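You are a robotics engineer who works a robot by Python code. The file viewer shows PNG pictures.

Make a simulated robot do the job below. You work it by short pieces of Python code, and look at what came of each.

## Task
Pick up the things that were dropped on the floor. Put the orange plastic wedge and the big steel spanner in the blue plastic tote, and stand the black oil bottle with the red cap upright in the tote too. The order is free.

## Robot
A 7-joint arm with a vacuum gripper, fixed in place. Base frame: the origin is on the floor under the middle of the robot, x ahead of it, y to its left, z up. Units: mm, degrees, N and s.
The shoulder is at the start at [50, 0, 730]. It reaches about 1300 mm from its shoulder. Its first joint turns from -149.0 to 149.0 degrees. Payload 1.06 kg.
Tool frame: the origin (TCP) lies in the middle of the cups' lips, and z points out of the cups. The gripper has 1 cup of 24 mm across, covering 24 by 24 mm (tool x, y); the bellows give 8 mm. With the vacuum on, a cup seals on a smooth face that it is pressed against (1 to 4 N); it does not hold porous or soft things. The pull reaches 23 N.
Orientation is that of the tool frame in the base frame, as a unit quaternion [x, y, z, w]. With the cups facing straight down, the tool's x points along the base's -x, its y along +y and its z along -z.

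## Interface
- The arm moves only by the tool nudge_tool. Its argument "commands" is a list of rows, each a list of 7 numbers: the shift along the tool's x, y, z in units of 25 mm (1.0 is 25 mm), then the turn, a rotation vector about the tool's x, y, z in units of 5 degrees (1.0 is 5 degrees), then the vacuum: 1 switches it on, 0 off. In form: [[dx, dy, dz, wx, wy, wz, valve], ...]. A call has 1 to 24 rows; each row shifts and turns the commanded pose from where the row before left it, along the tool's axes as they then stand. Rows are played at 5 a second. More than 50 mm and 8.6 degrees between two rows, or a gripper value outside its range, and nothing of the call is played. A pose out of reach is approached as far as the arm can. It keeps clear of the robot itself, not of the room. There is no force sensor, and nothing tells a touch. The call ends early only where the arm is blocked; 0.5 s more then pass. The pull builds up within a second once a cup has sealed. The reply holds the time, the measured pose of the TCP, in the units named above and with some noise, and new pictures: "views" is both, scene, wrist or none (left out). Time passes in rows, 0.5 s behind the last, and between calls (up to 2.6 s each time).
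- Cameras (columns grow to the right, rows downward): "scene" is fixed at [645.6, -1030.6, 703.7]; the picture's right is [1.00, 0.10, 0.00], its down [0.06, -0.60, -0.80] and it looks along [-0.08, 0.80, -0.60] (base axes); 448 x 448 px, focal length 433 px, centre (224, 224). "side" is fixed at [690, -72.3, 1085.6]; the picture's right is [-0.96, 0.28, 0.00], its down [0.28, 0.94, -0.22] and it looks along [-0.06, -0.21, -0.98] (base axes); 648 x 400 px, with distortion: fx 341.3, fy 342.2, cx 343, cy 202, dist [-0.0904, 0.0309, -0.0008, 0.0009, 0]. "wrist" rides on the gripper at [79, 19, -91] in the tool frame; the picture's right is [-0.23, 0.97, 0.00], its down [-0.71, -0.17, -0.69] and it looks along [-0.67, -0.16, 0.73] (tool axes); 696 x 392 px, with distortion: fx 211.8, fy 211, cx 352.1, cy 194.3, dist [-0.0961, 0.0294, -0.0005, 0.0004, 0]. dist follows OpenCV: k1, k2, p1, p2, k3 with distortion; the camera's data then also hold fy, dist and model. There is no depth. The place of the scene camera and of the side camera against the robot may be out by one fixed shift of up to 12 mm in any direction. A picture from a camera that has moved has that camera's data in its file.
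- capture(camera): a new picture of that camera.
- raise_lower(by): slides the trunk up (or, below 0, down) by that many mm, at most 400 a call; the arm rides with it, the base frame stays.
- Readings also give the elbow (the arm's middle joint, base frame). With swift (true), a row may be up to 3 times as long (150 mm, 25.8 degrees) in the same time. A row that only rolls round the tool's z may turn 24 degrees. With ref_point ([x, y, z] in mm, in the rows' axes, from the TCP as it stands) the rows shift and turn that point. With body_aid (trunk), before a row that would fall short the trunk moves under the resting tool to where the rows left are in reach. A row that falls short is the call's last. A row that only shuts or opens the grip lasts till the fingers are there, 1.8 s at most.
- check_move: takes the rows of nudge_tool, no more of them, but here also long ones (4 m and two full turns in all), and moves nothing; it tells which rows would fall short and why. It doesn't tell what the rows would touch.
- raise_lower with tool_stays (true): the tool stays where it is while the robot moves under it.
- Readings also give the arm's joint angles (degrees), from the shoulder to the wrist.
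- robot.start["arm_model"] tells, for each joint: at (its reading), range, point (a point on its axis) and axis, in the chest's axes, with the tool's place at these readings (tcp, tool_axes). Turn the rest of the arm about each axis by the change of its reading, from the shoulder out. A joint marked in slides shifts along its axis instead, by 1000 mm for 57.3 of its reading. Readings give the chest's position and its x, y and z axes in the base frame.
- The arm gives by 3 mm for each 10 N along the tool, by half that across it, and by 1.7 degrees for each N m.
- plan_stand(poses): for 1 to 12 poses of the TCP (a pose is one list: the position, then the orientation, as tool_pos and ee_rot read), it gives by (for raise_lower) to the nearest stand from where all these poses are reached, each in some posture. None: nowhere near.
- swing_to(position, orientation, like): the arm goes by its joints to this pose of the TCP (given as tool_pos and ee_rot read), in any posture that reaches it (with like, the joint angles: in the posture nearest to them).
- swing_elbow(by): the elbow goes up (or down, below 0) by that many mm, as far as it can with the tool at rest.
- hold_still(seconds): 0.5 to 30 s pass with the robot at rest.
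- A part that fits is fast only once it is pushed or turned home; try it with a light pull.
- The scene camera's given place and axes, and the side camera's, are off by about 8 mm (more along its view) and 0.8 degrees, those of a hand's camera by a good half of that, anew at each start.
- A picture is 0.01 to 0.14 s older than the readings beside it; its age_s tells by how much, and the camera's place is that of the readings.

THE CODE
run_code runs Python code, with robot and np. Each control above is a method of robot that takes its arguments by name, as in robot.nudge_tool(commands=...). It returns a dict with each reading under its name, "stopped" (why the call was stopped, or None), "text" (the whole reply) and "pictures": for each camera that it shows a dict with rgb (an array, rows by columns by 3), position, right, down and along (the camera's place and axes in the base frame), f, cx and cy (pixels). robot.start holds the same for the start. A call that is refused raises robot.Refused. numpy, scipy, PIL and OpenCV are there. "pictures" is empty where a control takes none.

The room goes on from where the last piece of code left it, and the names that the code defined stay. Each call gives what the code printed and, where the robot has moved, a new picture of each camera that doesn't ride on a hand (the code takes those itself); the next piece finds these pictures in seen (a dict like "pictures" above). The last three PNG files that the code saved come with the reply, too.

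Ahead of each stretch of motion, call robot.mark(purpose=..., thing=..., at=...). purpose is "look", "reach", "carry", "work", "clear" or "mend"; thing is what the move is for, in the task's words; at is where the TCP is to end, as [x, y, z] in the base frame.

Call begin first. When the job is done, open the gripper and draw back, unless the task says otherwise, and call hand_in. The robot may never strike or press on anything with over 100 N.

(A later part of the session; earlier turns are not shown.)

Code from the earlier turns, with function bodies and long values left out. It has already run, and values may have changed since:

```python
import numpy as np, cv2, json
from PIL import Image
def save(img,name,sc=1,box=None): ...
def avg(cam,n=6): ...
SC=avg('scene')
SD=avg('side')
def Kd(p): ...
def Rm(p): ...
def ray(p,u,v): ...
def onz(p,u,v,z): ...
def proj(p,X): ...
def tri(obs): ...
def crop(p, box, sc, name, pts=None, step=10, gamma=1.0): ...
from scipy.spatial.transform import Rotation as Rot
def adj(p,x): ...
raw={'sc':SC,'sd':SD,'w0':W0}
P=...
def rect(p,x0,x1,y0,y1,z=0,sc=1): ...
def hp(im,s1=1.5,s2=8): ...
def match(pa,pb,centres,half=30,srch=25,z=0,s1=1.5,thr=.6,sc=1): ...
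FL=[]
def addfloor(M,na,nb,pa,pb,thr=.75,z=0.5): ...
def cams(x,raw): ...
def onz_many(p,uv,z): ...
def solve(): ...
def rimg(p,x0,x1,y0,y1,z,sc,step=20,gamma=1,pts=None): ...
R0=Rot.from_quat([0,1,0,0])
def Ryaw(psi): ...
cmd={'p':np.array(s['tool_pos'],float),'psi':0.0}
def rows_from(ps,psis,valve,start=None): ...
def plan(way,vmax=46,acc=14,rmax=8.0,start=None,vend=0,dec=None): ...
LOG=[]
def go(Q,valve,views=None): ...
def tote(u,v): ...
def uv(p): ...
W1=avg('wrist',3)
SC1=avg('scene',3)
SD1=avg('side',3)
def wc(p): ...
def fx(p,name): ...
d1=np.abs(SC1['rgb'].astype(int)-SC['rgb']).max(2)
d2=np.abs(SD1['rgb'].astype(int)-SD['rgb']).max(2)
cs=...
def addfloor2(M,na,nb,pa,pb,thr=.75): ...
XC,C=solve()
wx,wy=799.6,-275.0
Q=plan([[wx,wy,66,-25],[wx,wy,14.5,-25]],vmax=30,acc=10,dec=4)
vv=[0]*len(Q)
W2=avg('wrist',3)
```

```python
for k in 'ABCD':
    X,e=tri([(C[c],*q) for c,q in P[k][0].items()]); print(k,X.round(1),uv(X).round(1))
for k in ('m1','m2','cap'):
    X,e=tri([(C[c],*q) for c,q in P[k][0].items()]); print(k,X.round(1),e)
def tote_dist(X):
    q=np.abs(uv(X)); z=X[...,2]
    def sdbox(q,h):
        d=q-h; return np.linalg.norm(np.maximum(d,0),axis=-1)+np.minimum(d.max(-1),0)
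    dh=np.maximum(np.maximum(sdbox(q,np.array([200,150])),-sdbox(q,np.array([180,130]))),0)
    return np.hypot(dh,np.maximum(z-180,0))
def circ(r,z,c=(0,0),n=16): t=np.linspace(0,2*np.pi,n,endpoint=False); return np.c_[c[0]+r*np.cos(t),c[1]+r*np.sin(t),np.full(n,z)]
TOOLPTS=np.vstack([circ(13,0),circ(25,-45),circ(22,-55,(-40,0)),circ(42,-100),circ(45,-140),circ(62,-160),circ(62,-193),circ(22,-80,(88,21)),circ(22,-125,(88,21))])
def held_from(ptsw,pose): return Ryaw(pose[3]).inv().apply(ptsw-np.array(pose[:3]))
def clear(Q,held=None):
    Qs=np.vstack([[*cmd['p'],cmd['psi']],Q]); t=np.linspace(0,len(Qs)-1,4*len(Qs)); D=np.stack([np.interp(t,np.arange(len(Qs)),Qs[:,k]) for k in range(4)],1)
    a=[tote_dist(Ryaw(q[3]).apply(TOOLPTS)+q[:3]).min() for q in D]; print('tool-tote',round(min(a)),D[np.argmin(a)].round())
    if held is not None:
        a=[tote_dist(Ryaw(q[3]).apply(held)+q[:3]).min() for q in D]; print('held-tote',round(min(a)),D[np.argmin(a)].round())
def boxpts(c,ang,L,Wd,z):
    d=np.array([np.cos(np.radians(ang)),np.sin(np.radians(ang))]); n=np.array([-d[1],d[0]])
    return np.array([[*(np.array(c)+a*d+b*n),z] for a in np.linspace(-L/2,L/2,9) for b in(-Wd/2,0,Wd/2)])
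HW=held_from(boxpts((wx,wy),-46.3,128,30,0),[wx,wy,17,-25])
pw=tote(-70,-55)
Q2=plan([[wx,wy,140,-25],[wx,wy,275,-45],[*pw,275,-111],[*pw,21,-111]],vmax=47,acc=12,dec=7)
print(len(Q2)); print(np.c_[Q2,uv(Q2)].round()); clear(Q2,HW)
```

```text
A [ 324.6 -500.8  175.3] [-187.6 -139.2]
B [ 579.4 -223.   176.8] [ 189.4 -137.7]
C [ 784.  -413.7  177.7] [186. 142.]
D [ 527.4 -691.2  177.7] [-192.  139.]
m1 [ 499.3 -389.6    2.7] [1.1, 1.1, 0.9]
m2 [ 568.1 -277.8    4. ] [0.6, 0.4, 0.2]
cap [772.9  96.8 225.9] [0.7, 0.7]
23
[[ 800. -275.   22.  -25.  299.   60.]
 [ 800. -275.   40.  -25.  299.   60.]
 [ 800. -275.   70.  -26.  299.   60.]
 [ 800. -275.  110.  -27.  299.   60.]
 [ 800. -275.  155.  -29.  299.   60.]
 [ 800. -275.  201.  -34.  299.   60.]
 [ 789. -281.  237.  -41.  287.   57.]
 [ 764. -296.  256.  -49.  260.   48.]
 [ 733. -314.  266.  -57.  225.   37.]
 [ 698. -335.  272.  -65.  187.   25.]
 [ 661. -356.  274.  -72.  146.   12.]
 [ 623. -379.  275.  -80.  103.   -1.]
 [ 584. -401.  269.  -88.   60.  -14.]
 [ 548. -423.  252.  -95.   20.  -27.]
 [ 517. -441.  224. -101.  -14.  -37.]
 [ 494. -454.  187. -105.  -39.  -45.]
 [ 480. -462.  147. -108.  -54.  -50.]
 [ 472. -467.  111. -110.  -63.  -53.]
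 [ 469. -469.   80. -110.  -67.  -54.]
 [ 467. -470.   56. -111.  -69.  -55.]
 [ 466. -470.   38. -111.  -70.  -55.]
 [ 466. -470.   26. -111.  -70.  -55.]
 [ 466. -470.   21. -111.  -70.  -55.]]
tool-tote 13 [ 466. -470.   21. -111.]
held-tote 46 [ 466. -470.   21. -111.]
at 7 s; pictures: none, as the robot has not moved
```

```python
TC=np.array([553.9,-457.2])
pw=tote(-75,-42)
Q2=plan([[wx,wy,140,-25],[wx,wy,275,-45],[*pw,275,-111],[*pw,21,-111]],vmax=47,acc=12,dec=7)
clear(Q2,HW)
robot.mark(purpose='carry',thing='orange plastic wedge',at=[*map(float,pw),21])
r=go(Q2,1)
W3=avg('wrist',3); save(W3['rgb'],'a.png',2)
```

```text
tool-tote 26 [ 472. -484.   21. -111.]
held-tote 41 [ 472. -484.   21. -111.]
clock: 11.7
tool_pos: [472.5, -484.2, 21.8]
ee_rot: [0.823, 0.568, -0.001, 0.001]
joint angles: [48.9, 51.3, 10.8, 8.9, -0.1, -51.2, 62.0]
elbow: [423.3, -424.1, 275.6]
joints allow a turn about the tool's z of: [110.0, -230.0]
trunk travel left (down, up): [-225.0, 485.0]
chest position: [-0.7, 0.8, 730.2]
chest axes: [[1.0, 0.0001, 0.0002], [-0.0001, 1.0, -0.0003], [-0.0002, 0.0003, 1.0]]
at 12 s; pictures: scene, side, a.png
```

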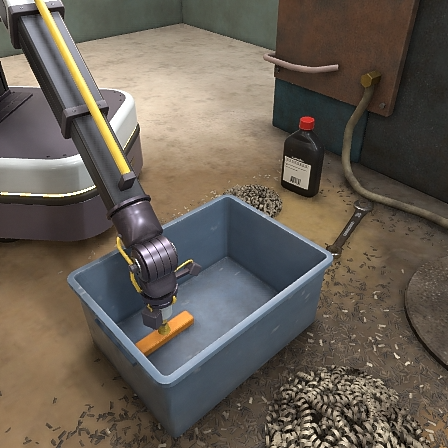

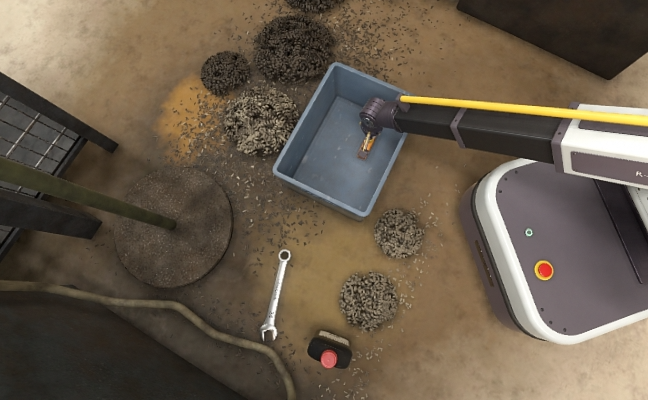

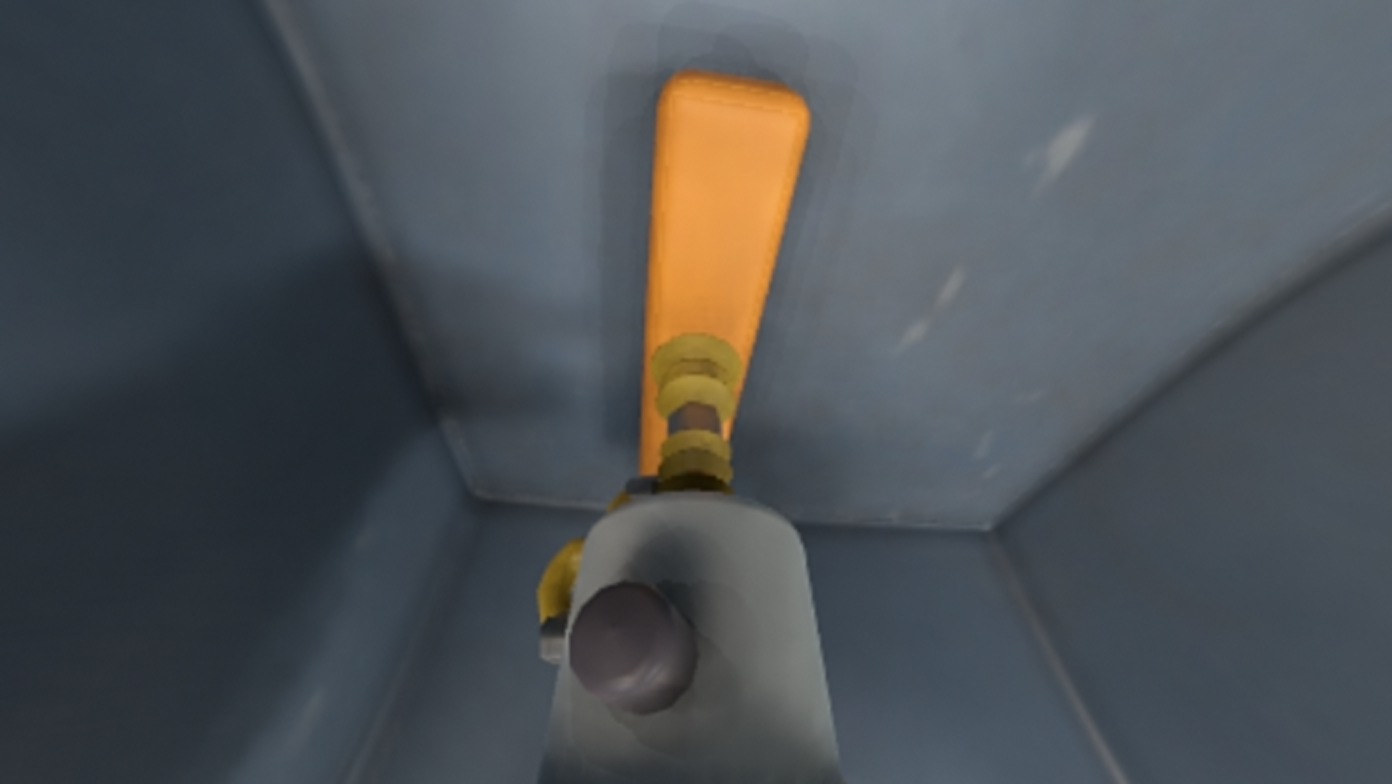

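```python
SC3=avg('scene',4); SD3=avg('side',4)
g=np.array([898.3,-86.8])
Image.fromarray(np.hstack([rimg(p,800,1020,-230,70,10,3,pts=[g]) for p in(fx(SC3,'sc'),fx(SD3,'sd'))])).save('b.png')
Q3=plan([[*pw,170,-111],[*tote(-40,-30),262,-110],[*(g+[-45,-40]),262,-104],[*g,190,-103.4],[*g,45,-103.4]],vmax=48,acc=14,dec=12)
print(len(Q3)); print(np.c_[Q3,uv(Q3)].round()); clear(Q3)
print(robot.check_move(commands=rows_from(Q3[:,:3],Q3[:,3],0)[:24])['text'])
```

```text
23
[[ 472. -484.   30. -111.  -75.  -42.]
 [ 473. -484.   53. -111.  -75.  -42.]
 [ 473. -484.   89. -111.  -74.  -42.]
 [ 476. -483.  136. -111.  -71.  -41.]
 [ 481. -480.  184. -111.  -66.  -39.]
 [ 496. -470.  227. -110.  -49.  -34.]
 [ 528. -441.  246. -110.   -6.  -30.]
 [ 562. -409.  254. -109.   41.  -26.]
 [ 597. -376.  259. -108.   89.  -23.]
 [ 631. -343.  261. -108.  136.  -20.]
 [ 665. -310.  262. -107.  184.  -17.]
 [ 700. -277.  262. -107.  232.  -14.]
 [ 734. -243.  261. -106.  279.  -11.]
 [ 768. -210.  259. -105.  327.   -8.]
 [ 802. -177.  255. -105.  374.   -5.]
 [ 836. -144.  248. -104.  422.   -2.]
 [ 869. -113.  233. -104.  467.    1.]
 [ 887.  -96.  194. -104.  491.    4.]
 [ 894.  -90.  147. -103.  501.    5.]
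 [ 897.  -88.  104. -103.  504.    5.]
 [ 898.  -87.   72. -103.  505.    5.]
 [ 898.  -87.   53. -103.  506.    5.]
 [ 898.  -87.   45. -103.  506.    5.]]
tool-tote 26 [ 472. -484.   21. -111.]
every row is in reach
at 12 s; pictures: scene, side, b.png
```

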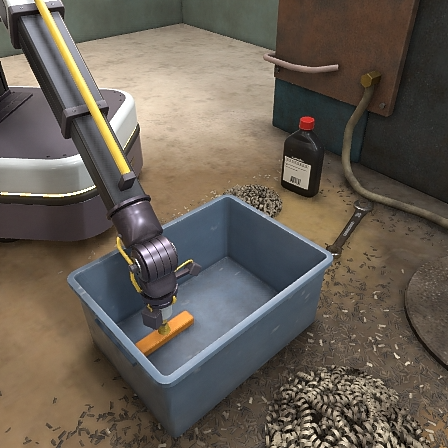

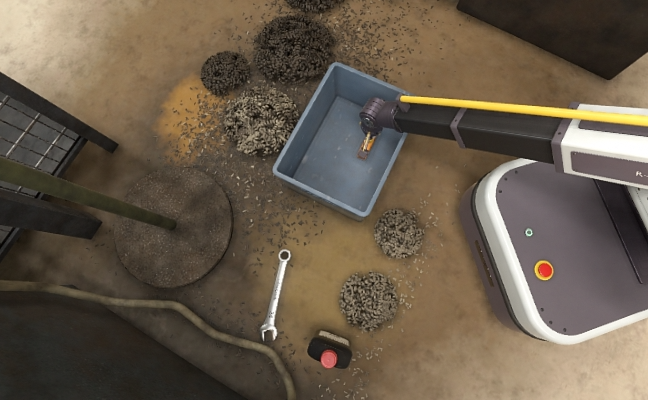

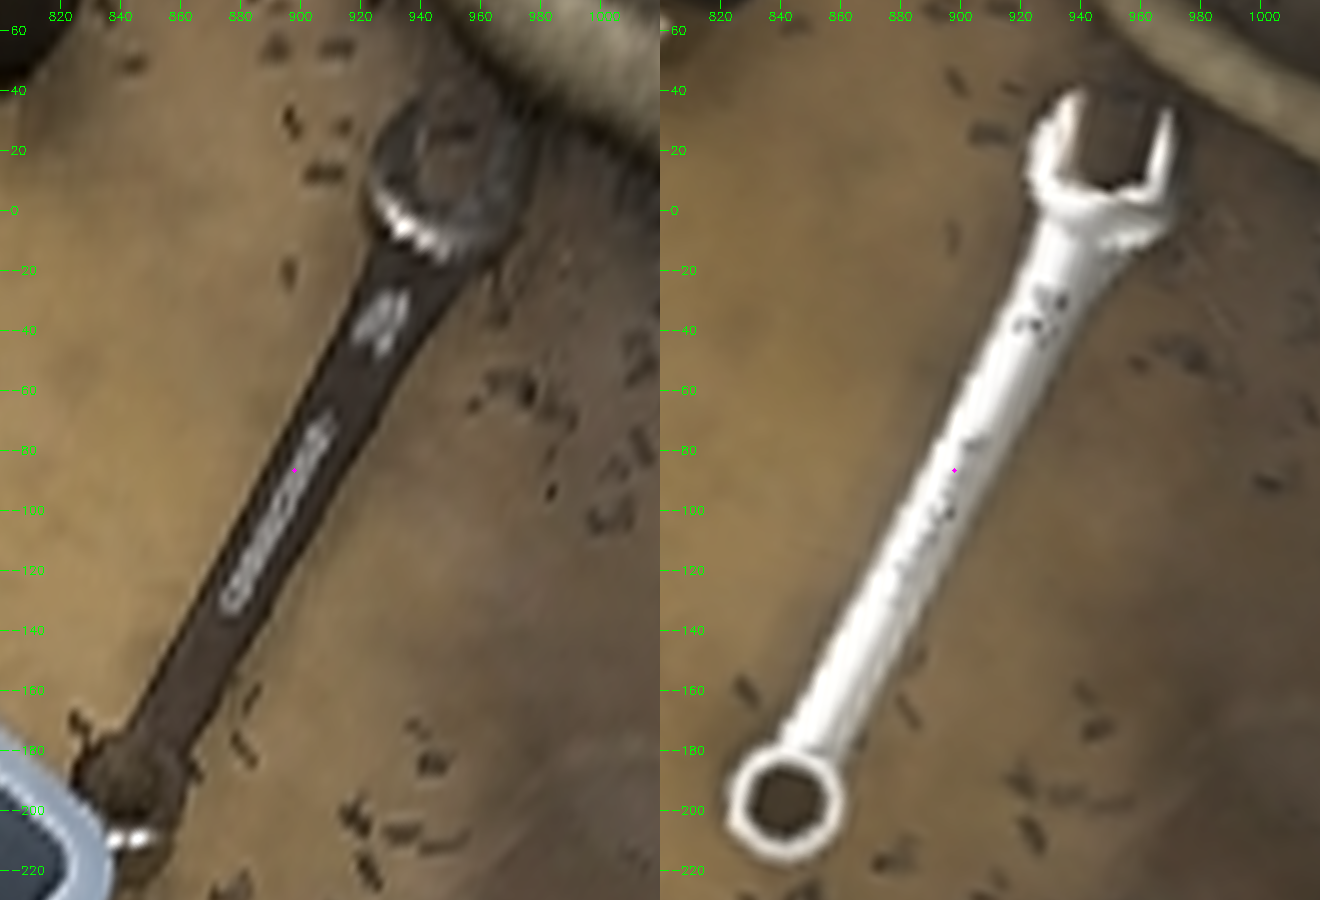

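```python
robot.mark(purpose='clear',thing='orange plastic wedge',at=[*map(float,pw),23])
r=go([[*pw,21,-111],[*pw,23,-111]],0)
Q3=plan([[*pw,170,-111],[*tote(-40,-30),262,-110],[*(g+[-45,-40]),262,-104],[*g,190,-103.4],[*g,45,-103.4]],vmax=48,acc=14,dec=12)
robot.mark(purpose='reach',thing='big steel spanner',at=[*map(float,g),7])
r=go(Q3,0)
W4=avg('wrist',4); SC4=avg('scene',3); SD4=avg('side',3); save(W4['rgb'],'a.png',2)
Image.fromarray(np.hstack([rimg(wc(W4),800,1020,-230,70,10,3,pts=[g],gamma=.7),rimg(fx(SD4,'sd'),800,1020,-230,70,10,3,pts=[g])])).save('b.png')
```

```text
clock: 12.6
tool_pos: [472.4, -484.2, 23.2]
ee_rot: [0.823, 0.568, -0.001, 0.001]
joint angles: [48.8, 51.3, 10.8, 8.8, -0.1, -51.2, 62.1]
elbow: [422.6, -423.2, 279.8]
joints allow a turn about the tool's z of: [110.0, -230.0]
trunk travel left (down, up): [-225.0, 485.0]
chest position: [-0.7, 0.6, 730.1]
chest axes: [[1.0, -0.0001, 0.0001], [0.0001, 1.0, -0.0001], [-0.0001, 0.0001, 1.0]]
clock: 17.7
tool_pos: [900.3, -88.1, 44.6]
ee_rot: [0.786, 0.618, -0.002, 0.001]
joint angles: [5.8, 60.1, 15.2, 13.7, -0.2, -60.2, 97.8]
elbow: [812.8, -75.5, 286.4]
joints allow a turn about the tool's z of: [70.0, -270.0]
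trunk travel left (down, up): [-225.0, 485.0]
chest position: [-0.6, 0.6, 730.1]
chest axes: [[1.0, 0.0, 0.0], [0.0, 1.0, 0.0], [0.0, 0.0, 1.0]]
at 18 s; pictures: scene, side, a.png, b.png
```

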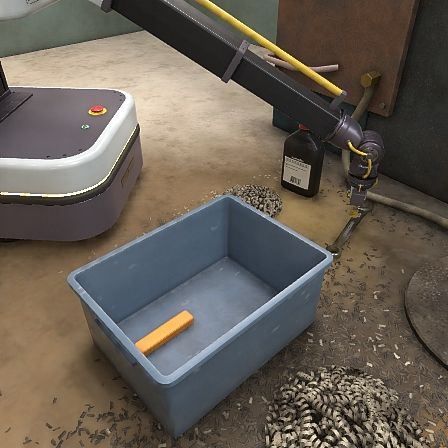

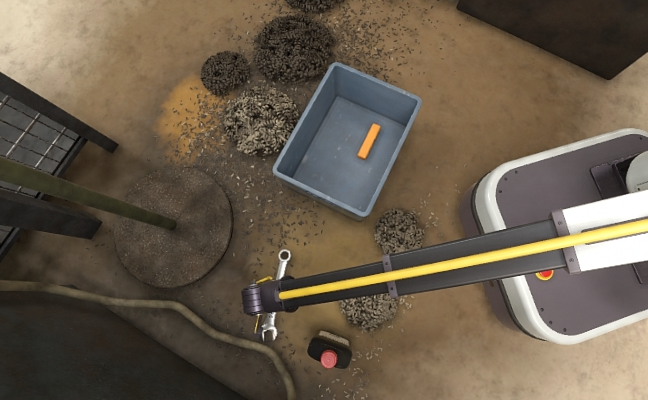

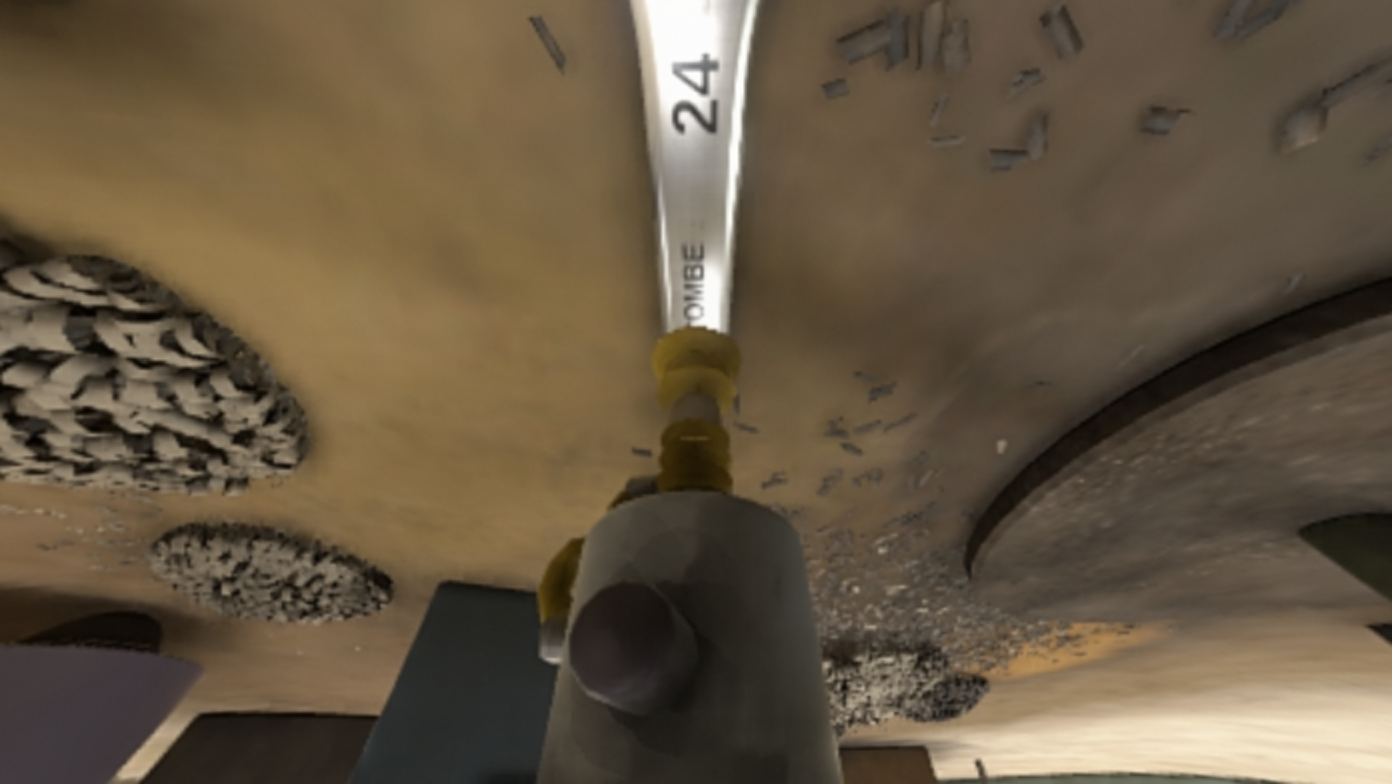

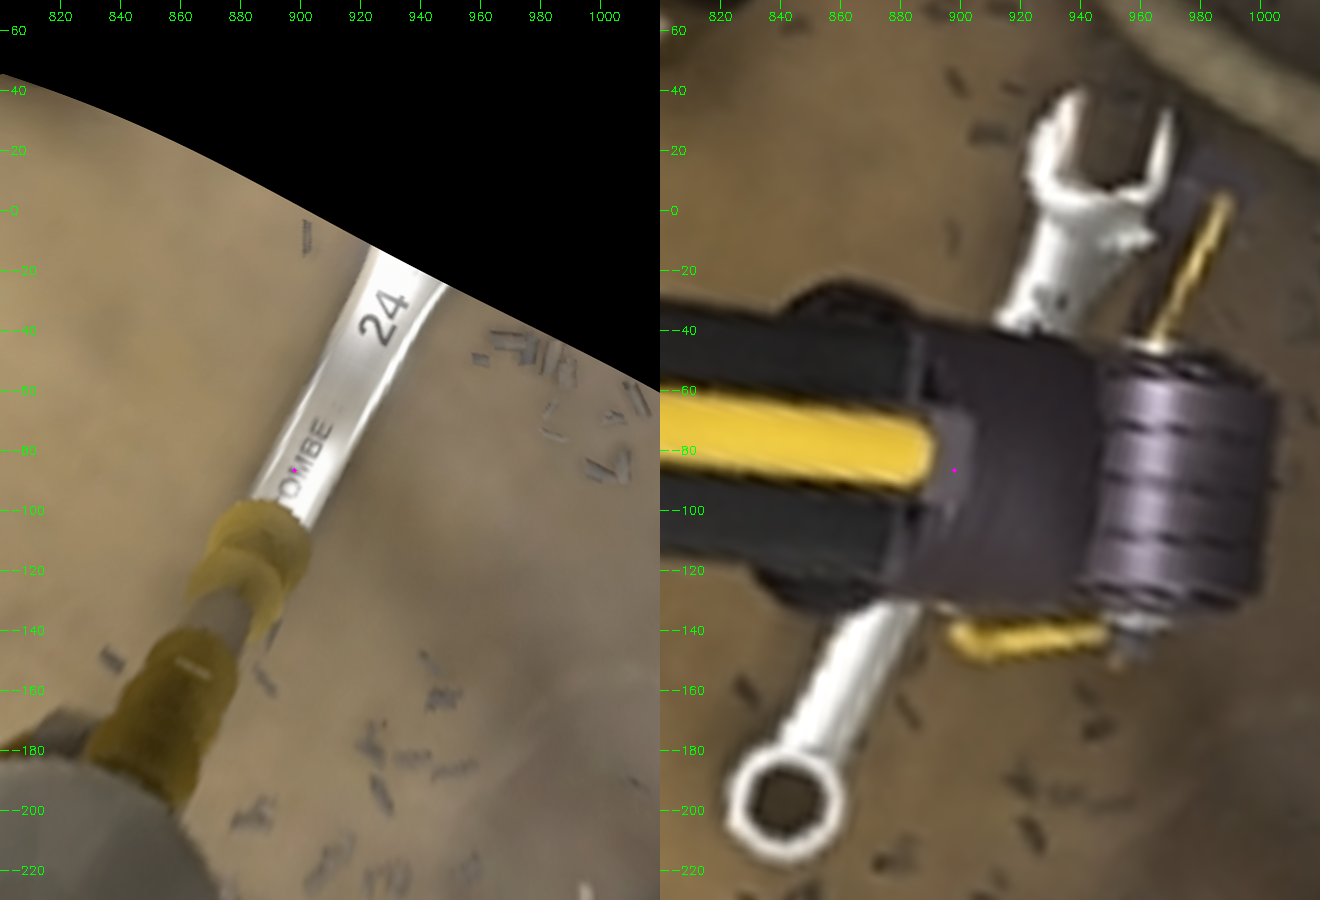

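```python
raw['w4']=W4
cs=[(1000,-85),(975,-55),(925,-190),(940,-165),(920,-220),(900,-260)]
addfloor2(match(C['sd'],wc(W4),cs,half=16,srch=8,z=.5,s1=2.5),'sd','w4',C['sd'],wc(W4))
addfloor2(match(C['w1'],wc(W4),cs,half=16,srch=8,z=.5,s1=1.5),'w1','w4',C['w1'],wc(W4))
P['tcp4']=({'w4':(348,180)},r['tool_pos'])
XC,C=solve()
d=np.array([np.cos(np.radians(63)),np.sin(np.radians(63))]); n=np.array([d[1],-d[0]])
def strip(p,c,z,L=(-130,150),Wd=35,sc=5):
    a=np.arange(L[0],L[1],1/sc); b=np.arange(-Wd,Wd,1/sc); A,B=np.meshgrid(a,b)
    X=np.stack([c[0]+A*d[0]+B*n[0],c[1]+A*d[1]+B*n[1],np.full_like(A,z)],-1).reshape(-1,3)
    q=proj(p,X).astype(np.float32); im=cv2.remap(p['rgb'],q[:,0].reshape(A.shape),q[:,1].reshape(A.shape),cv2.INTER_CUBIC)
    im=(255*(im/255.)**.7).astype(np.uint8)
    cv2.circle(im,(int(-L[0]*sc),int(Wd*sc)),12*sc,(255,0,255),1); cv2.line(im,(0,Wd*sc),(im.shape[1],Wd*sc),(0,255,0),1); return im
c=np.array(r['tool_pos'][:2])
Image.fromarray(np.vstack([strip(C[k],c,10) for k in('w4','w1','sc')])).save('a.png')
Image.fromarray(np.vstack([strip(C[k],c,13) for k in('w4','w1','sc')])).save('b.png')
```

```text
sd w4 (1000, -85) [-2.   0.7] 0.88
sd w4 (925, -190) [0.1 1.3] 0.95
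sd w4 (940, -165) [0.2 1.4] 0.94
sd w4 (920, -220) [-0.1  2. ] 0.95
sd w4 (900, -260) [0.9 2.1] 0.85
w1 w4 (1000, -85) [-1.3  1.2] 0.87
w1 w4 (925, -190) [-0.1  1.6] 0.94
w1 w4 (940, -165) [0.  1.1] 0.91
w1 w4 (920, -220) [-0.2  1.8] 0.94
w1 w4 (900, -260) [0.6 1.9] 0.77
cost 39.41886584256406 n 249
[[-5.32 -8.92 -7.56  0.38 -0.56 -0.67]
 [ 3.29 -4.34  0.16 -0.18 -0.09 -0.21]
 [ 2.87  5.34  3.16 -0.35 -0.07 -0.44]]
sd [[1.62 0.88 1.   0.05 0.09 0.06]
 [2.65 2.4  1.17 0.12 0.14 0.06]
 [0.4  0.42 0.73 0.11 0.08 0.1 ]]
at 18 s; pictures: a.png, b.png
```

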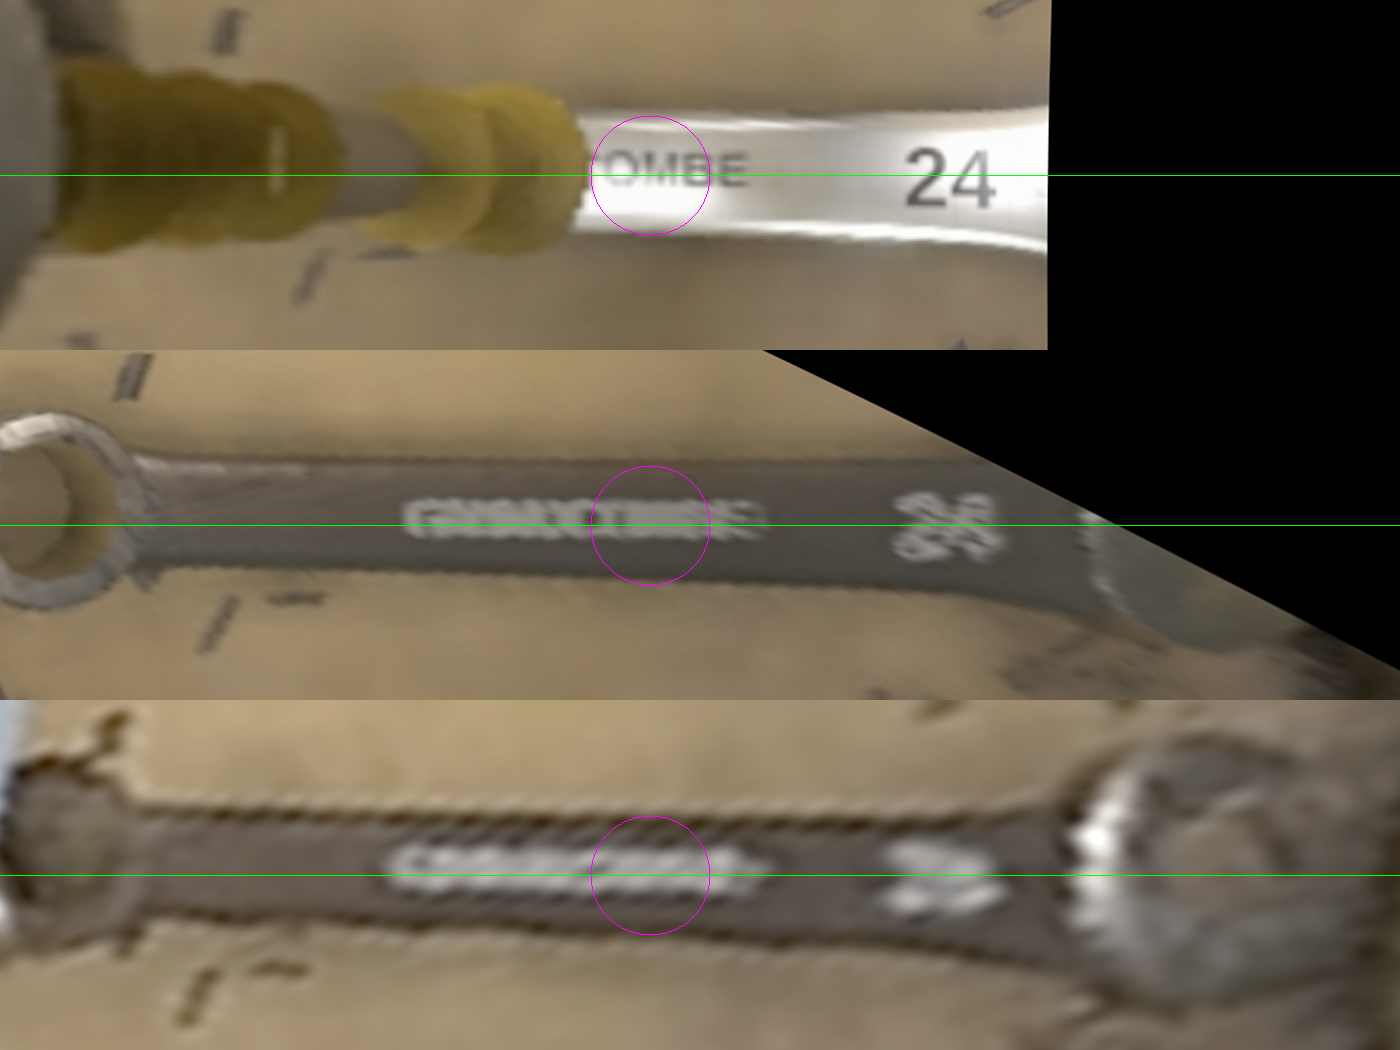

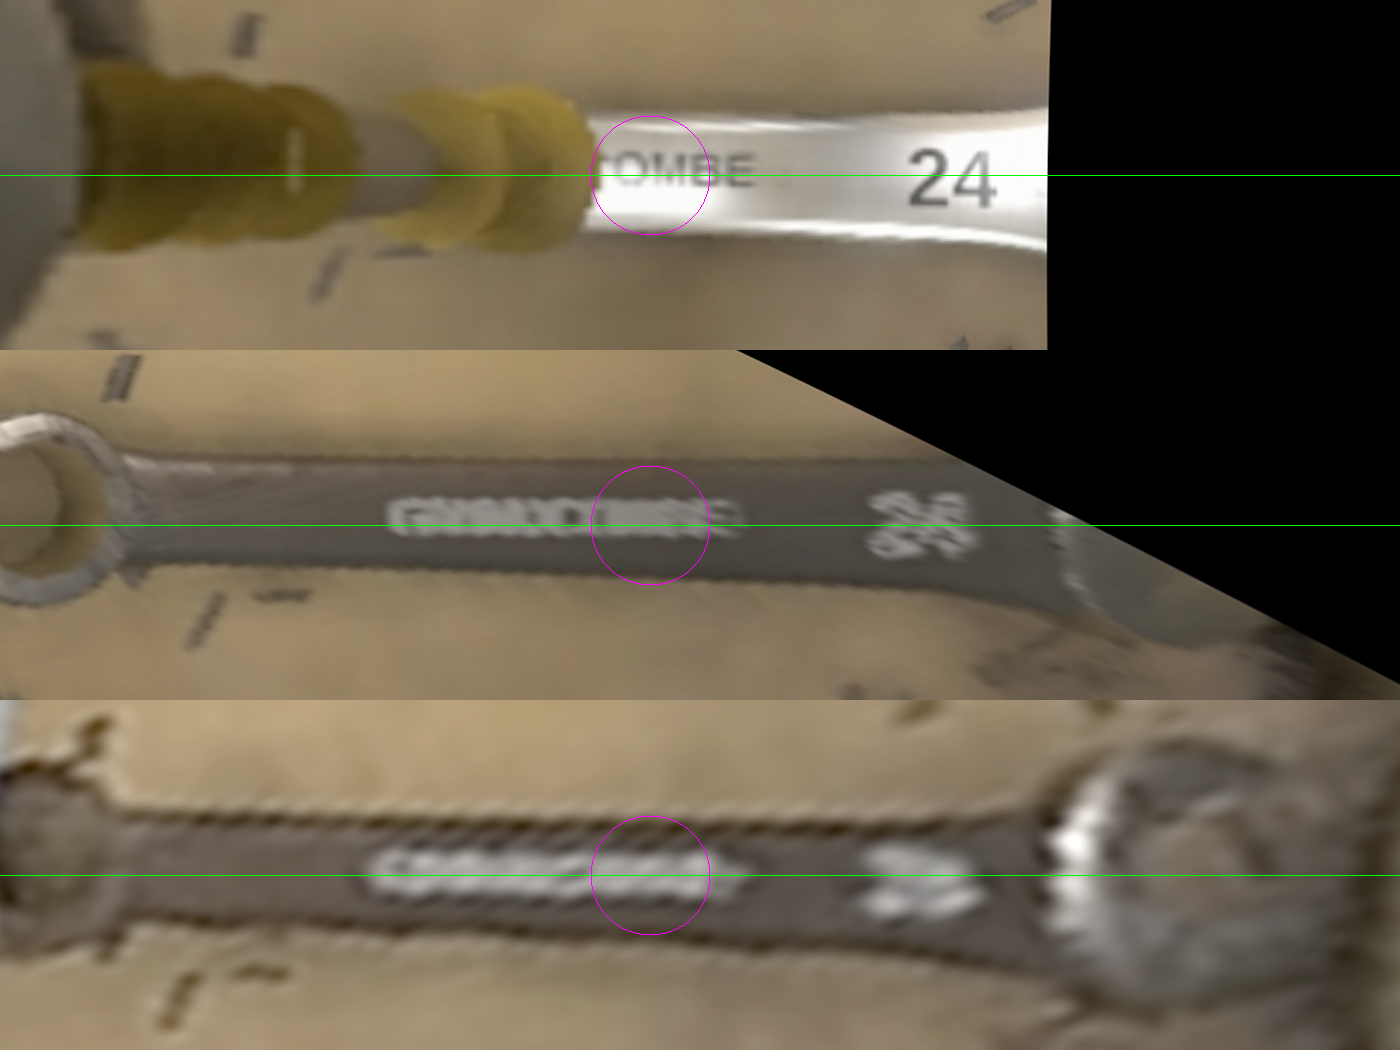

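```python
def sync():
    rr=LOG[-1]; q=Rot.from_quat(rr['ee_rot']); cmd['p']=np.array(rr['tool_pos'],float); cmd['R']=q
    x=(q*R0.inv()).apply([1,0,0]); a=np.degrees(np.arctan2(x[1],x[0])); cmd['psi']=a+360*round((cmd['psi']-a)/360)
def rows_from(ps,psis,valve,start=None):
    st=start or cmd; p=st['p'].copy(); R=st.get('R',Ryaw(st['psi'])); rows=[]
    for i,(q,a) in enumerate(zip(ps,psis)):
        R2=Ryaw(a); d_=R.inv().apply(np.asarray(q)-p)/25; w=np.degrees((R.inv()*R2).as_rotvec())/5
        v=valve[i] if hasattr(valve,'__len__') else valve
        rows.append([*map(float,d_),*map(float,w),int(v)]); p=np.array(q,float); R=R2
    return rows
def go(Q,valve):
    Q=np.atleast_2d(np.array(Q,float)); assert len(Q)<=24
    r=robot.nudge_tool(commands=rows_from(Q[:,:3],Q[:,3],valve)); LOG.append(r); cmd['psi']=float(Q[-1,3]); sync()
    print('aim',Q[-1].round(1),'| got',r['tool_pos'],r['ee_rot'],round(cmd['psi'],2),'| stopped',r['stopped'],'| t',r['clock'],r['joint angles']); return r
sync(); print(cmd['p'],cmd['psi'])
gs=c-0.8*n+3*d
robot.mark(purpose='reach',thing='big steel spanner',at=[*map(float,gs),5.5])
Q=plan([[*gs,30,-103.6],[*gs,5.5,-103.6]],vmax=20,acc=8,dec=3); print(Q.round(1))
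vv=[0]*len(Q); vv[-1]=1
r=go(np.vstack([Q,Q[-1:],Q[-1:]]),vv+[1,1])
W5=avg('wrist',3); save(W5['rgb'],'a.png',2); crop(W5,(300,120,400,250),7,'b.png')
```

```text
[900.3 -88.1  44.6] -103.64681180429892
[[ 900.5  -87.3   40.4 -103.6]
 [ 900.8  -86.    29.5 -103.6]
 [ 900.9  -85.3   19.3 -103.6]
 [ 900.9  -85.1   11.9 -103.6]
 [ 900.9  -85.1    7.3 -103.6]
 [ 900.9  -85.1    5.5 -103.6]]
aim [ 900.9  -85.1    5.5 -103.6] | got [898.3, -83.9, 8.1] [0.786, 0.618, 0.002, -0.002] -103.65 | stopped None | t 19.4 [5.7, 58.1, 15.8, 14.3, 0.4, -58.2, 97.7]
at 19 s; pictures: scene, side, a.png, b.png
```

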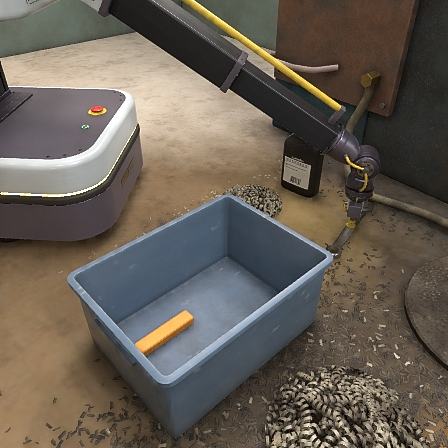

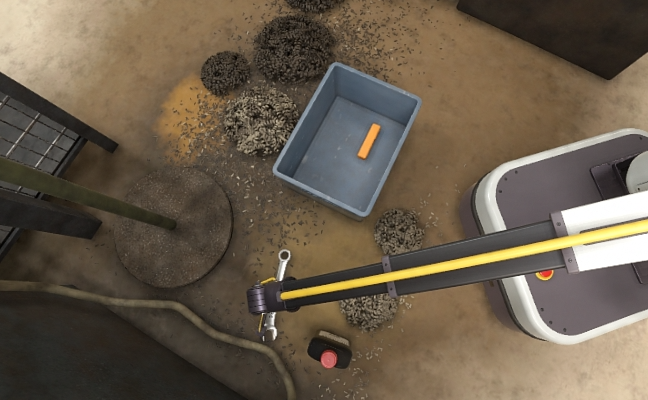

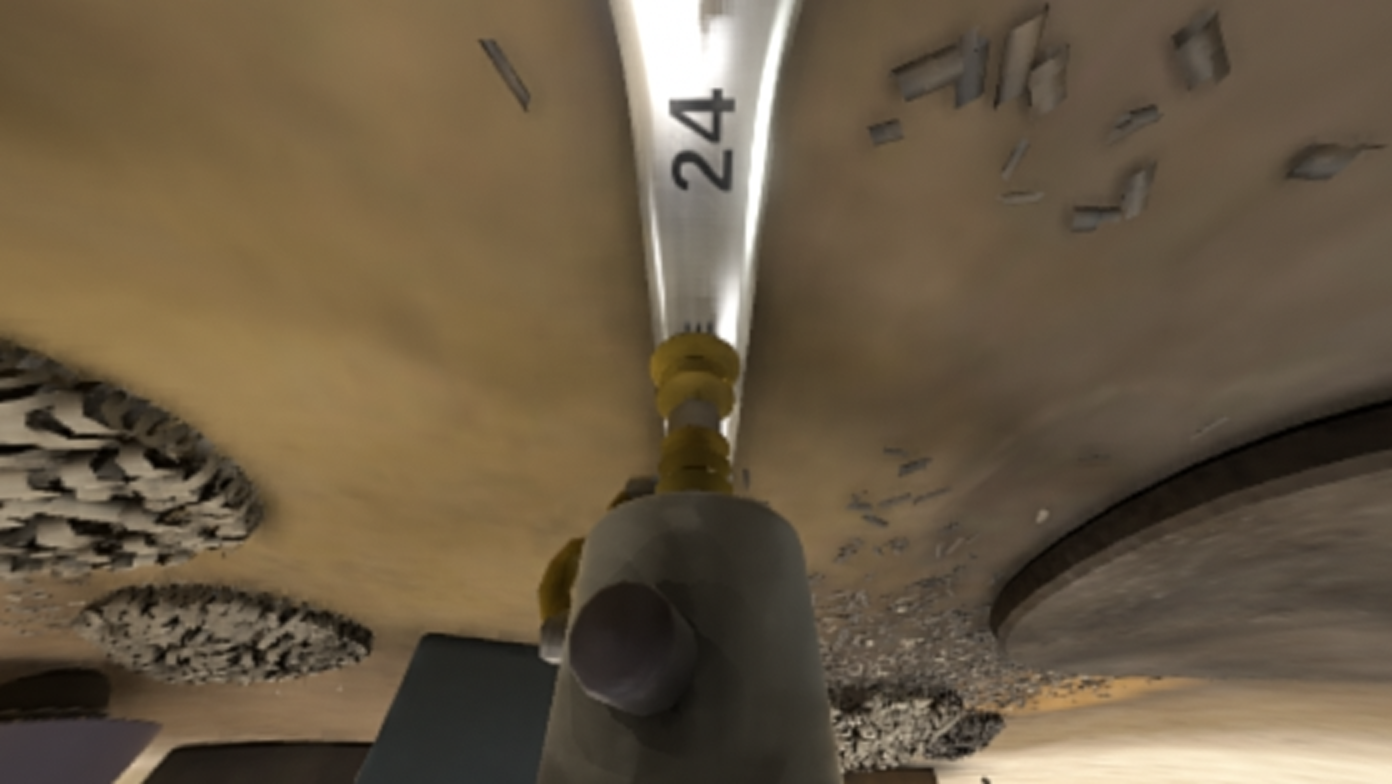

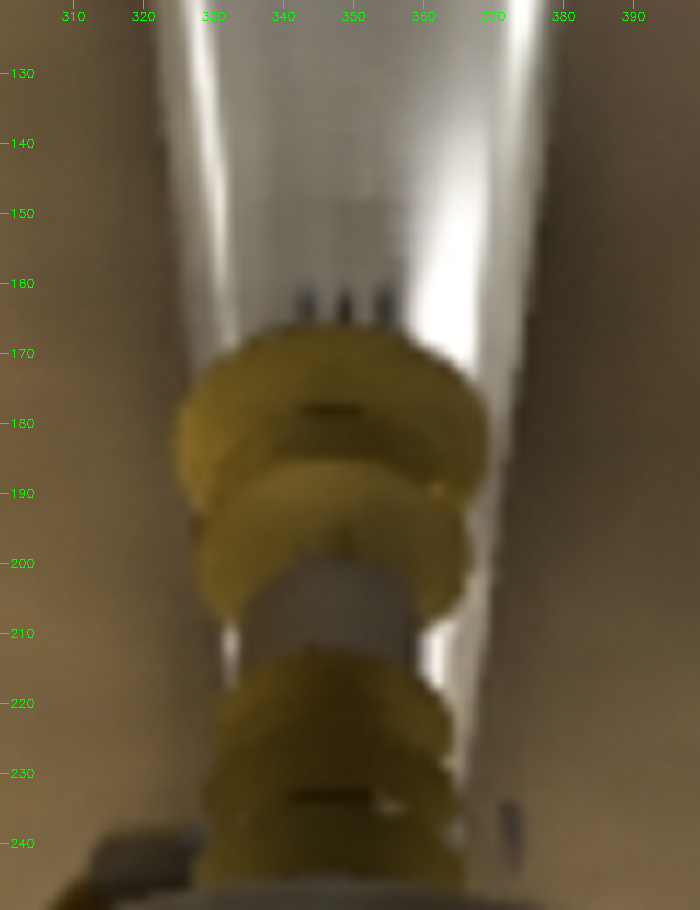

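```python
ps=tote(0,40)
robot.mark(purpose='carry',thing='big steel spanner',at=[*map(float,ps),13])
def rel(ds,valve):
    R=Ryaw(cmd['psi']); rows=[[*map(float,R.inv().apply(x)/25),0,0,0,int(v)] for x,v in zip(ds,valve)]
    r=robot.nudge_tool(commands=rows); LOG.append(r); sync(); print(r['tool_pos'],r['ee_rot'],r['stopped'],r['clock'],r['joint angles']); return r
r=rel([[0,0,3],[0,0,6],[0,0,7],[0,0,4]],[1]*4)
W6=avg('wrist',3); save(W6['rgb'],'a.png',2); crop(W6,(300,120,400,250),7,'b.png')
```

```text
[898.2, -82.2, 26.5] [0.786, 0.618, 0.001, -0.003] None 20.5 [5.6, 59.1, 15.5, 14.0, 0.3, -59.3, 97.7]
at 21 s; pictures: scene, side, a.png, b.png
```

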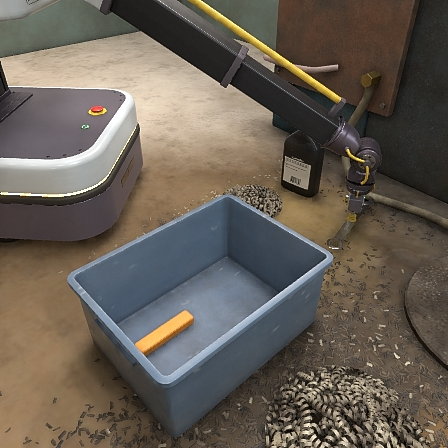

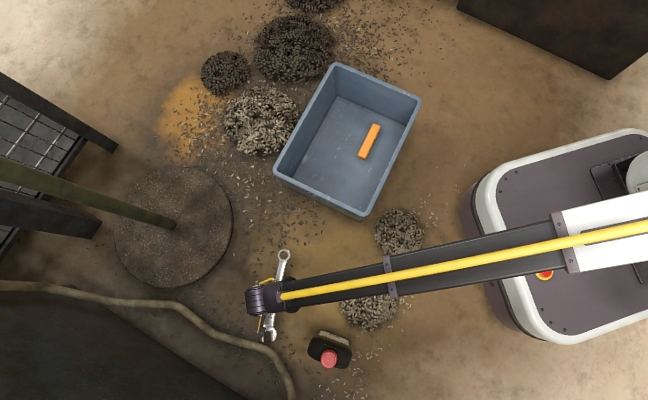

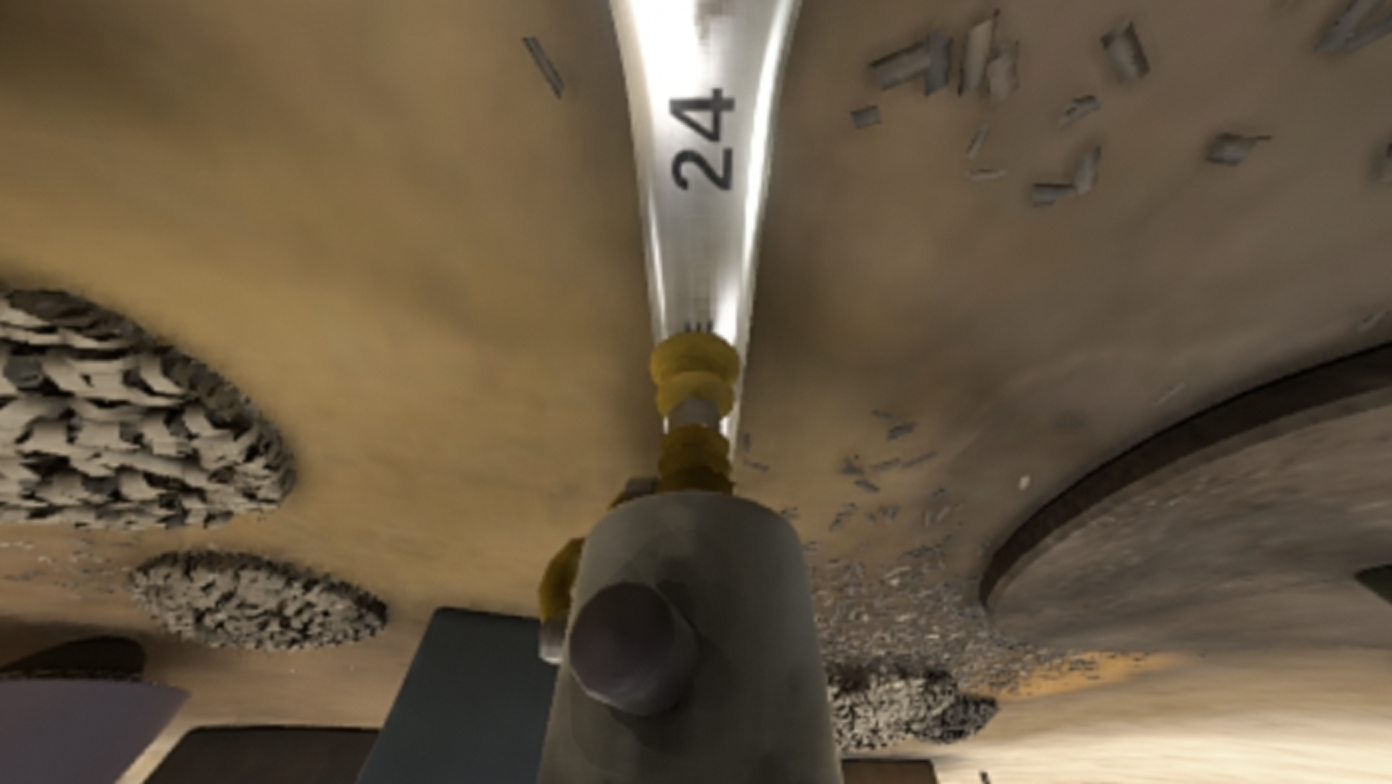

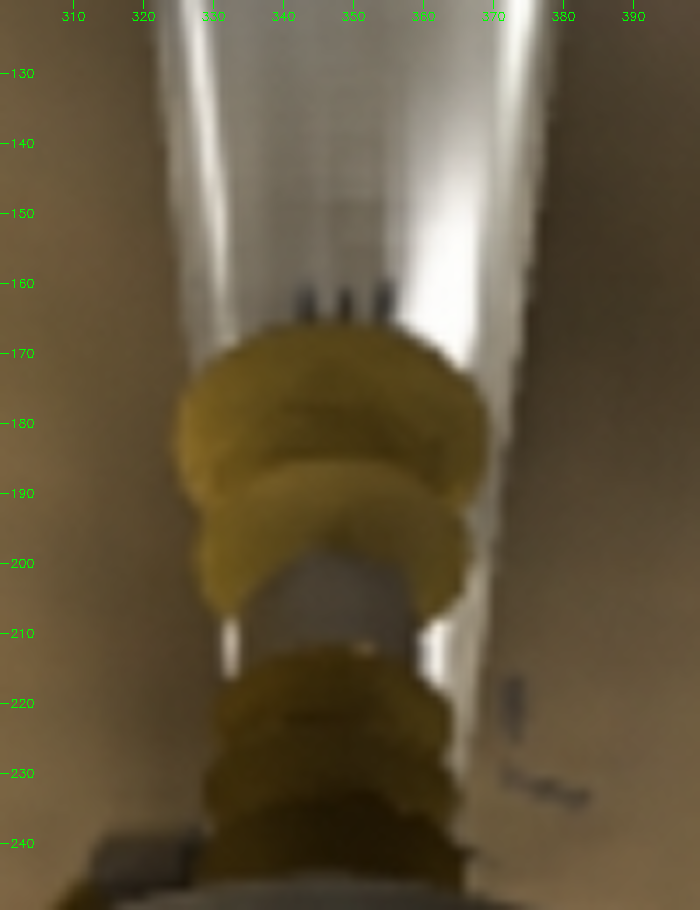

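```python
def integrate(p,R,rows):
    p=np.array(p,float)
    for w in rows: p=p+R.apply(np.array(w[:3])*25); R=R*Rot.from_rotvec(np.radians(np.array(w[3:6])*5))
    return p,R
r4=LOG[-3]; st={'p':np.array(r4['tool_pos']),'psi':-103.65,'R':Rot.from_quat(r4['ee_rot'])}
p_,R_=integrate([898.3,-86.8,45],Ryaw(-103.4),rows_from(Q[:,:3],Q[:,3],0,start=st)+[[0,0,-20/25,0,0,0,1]])
print(p_,R_.as_quat().round(4))
cmd.update(p=p_,R=R_,psi=-103.4)
def go(Q,valve):
    Q=np.atleast_2d(np.array(Q,float)); assert len(Q)<=24
    r=robot.nudge_tool(commands=rows_from(Q[:,:3],Q[:,3],valve)); LOG.append(r)
    cmd.update(p=Q[-1,:3].copy(),psi=float(Q[-1,3]),R=Ryaw(Q[-1,3]))
    print('aim',Q[-1].round(1),'| got',r['tool_pos'],r['ee_rot'],'| stopped',r['stopped'],'| t',r['clock'],r['joint angles']); return r
HS=held_from(boxpts((898.3,-83.9),63,290,54,0),[898.3,-83.9,8.1,-103.5])
ps=tote(2,40); PS=-118.6
Q4=plan([[*p_[:2],150,-103.4],[*(p_[:2]+[-10,-12]),252,-105],[*(ps+[20,22]),252,PS+.6],[*ps,212,PS]],vmax=44,acc=10,dec=9)
print(len(Q4)); print(np.c_[Q4,uv(Q4)].round()); clear(Q4,HS)
```

```text
[898.97218201 -83.68362793  25.91371182] [ 0.7845  0.6201  0.002  -0.001 ]
21
[[ 899.  -84.   32. -103.  508.    4.]
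 [ 899.  -84.   48. -103.  508.    4.]
 [ 899.  -84.   72. -103.  508.    4.]
 [ 898.  -84.  106. -104.  507.    4.]
 [ 897.  -86.  148. -104.  506.    4.]
 [ 895.  -89.  190. -104.  502.    4.]
 [ 882. -105.  224. -105.  481.    6.]
 [ 857. -137.  238. -106.  441.    9.]
 [ 831. -170.  245. -108.  400.   12.]
 [ 806. -203.  249. -109.  357.   15.]
 [ 779. -236.  251. -110.  315.   18.]
 [ 753. -270.  252. -111.  273.   21.]
 [ 727. -303.  252. -112.  230.   25.]
 [ 701. -337.  251. -114.  188.   28.]
 [ 675. -370.  249. -115.  146.   31.]
 [ 649. -403.  245. -116.  104.   34.]
 [ 625. -433.  239. -117.   66.   37.]
 [ 607. -456.  232. -118.   36.   38.]
 [ 594. -472.  224. -118.   16.   40.]
 [ 587. -480.  216. -119.    5.   40.]
 [ 585. -483.  212. -119.    2.   40.]]
tool-tote 70 [ 689. -353.  250. -114.]
held-tote 40 [ 592. -474.  221. -118.]
at 21 s; pictures: none, as the robot has not moved
```

```python
robot.mark(purpose='carry',thing='big steel spanner',at=[*map(float,ps),12])
r=go(Q4,1)
W7=avg('wrist',3); SC7=avg('scene',3); SD7=avg('side',3); save(W7['rgb'],'a.png',2)
rim=np.array([[*tote(a,b),177] for a,b in[(-189,-139),(189,-139),(189,139),(-189,139)]])
sp=Ryaw(PS).apply(HS)+np.array(r['tool_pos'])
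crop(SC7,(50,120,350,420),3,'b.png',step=20,pts=np.vstack([proj(C['sc'],rim),proj(C['sc'],sp)]))
crop(SD7,(240,30,460,240),4,'c.png',step=20,pts=np.vstack([proj(C['sd'],rim),proj(C['sd'],sp)]))
```

```text
aim [ 584.8 -482.6  212.  -118.6] | got [584.8, -481.6, 212.4] [0.859, 0.512, 0.003, 0.0] | stopped None | t 25.1 [42.1, 65.7, 9.5, 8.2, 0.2, -65.6, 76.3]
at 25 s; pictures: scene, side, a.png, b.png, c.png
```

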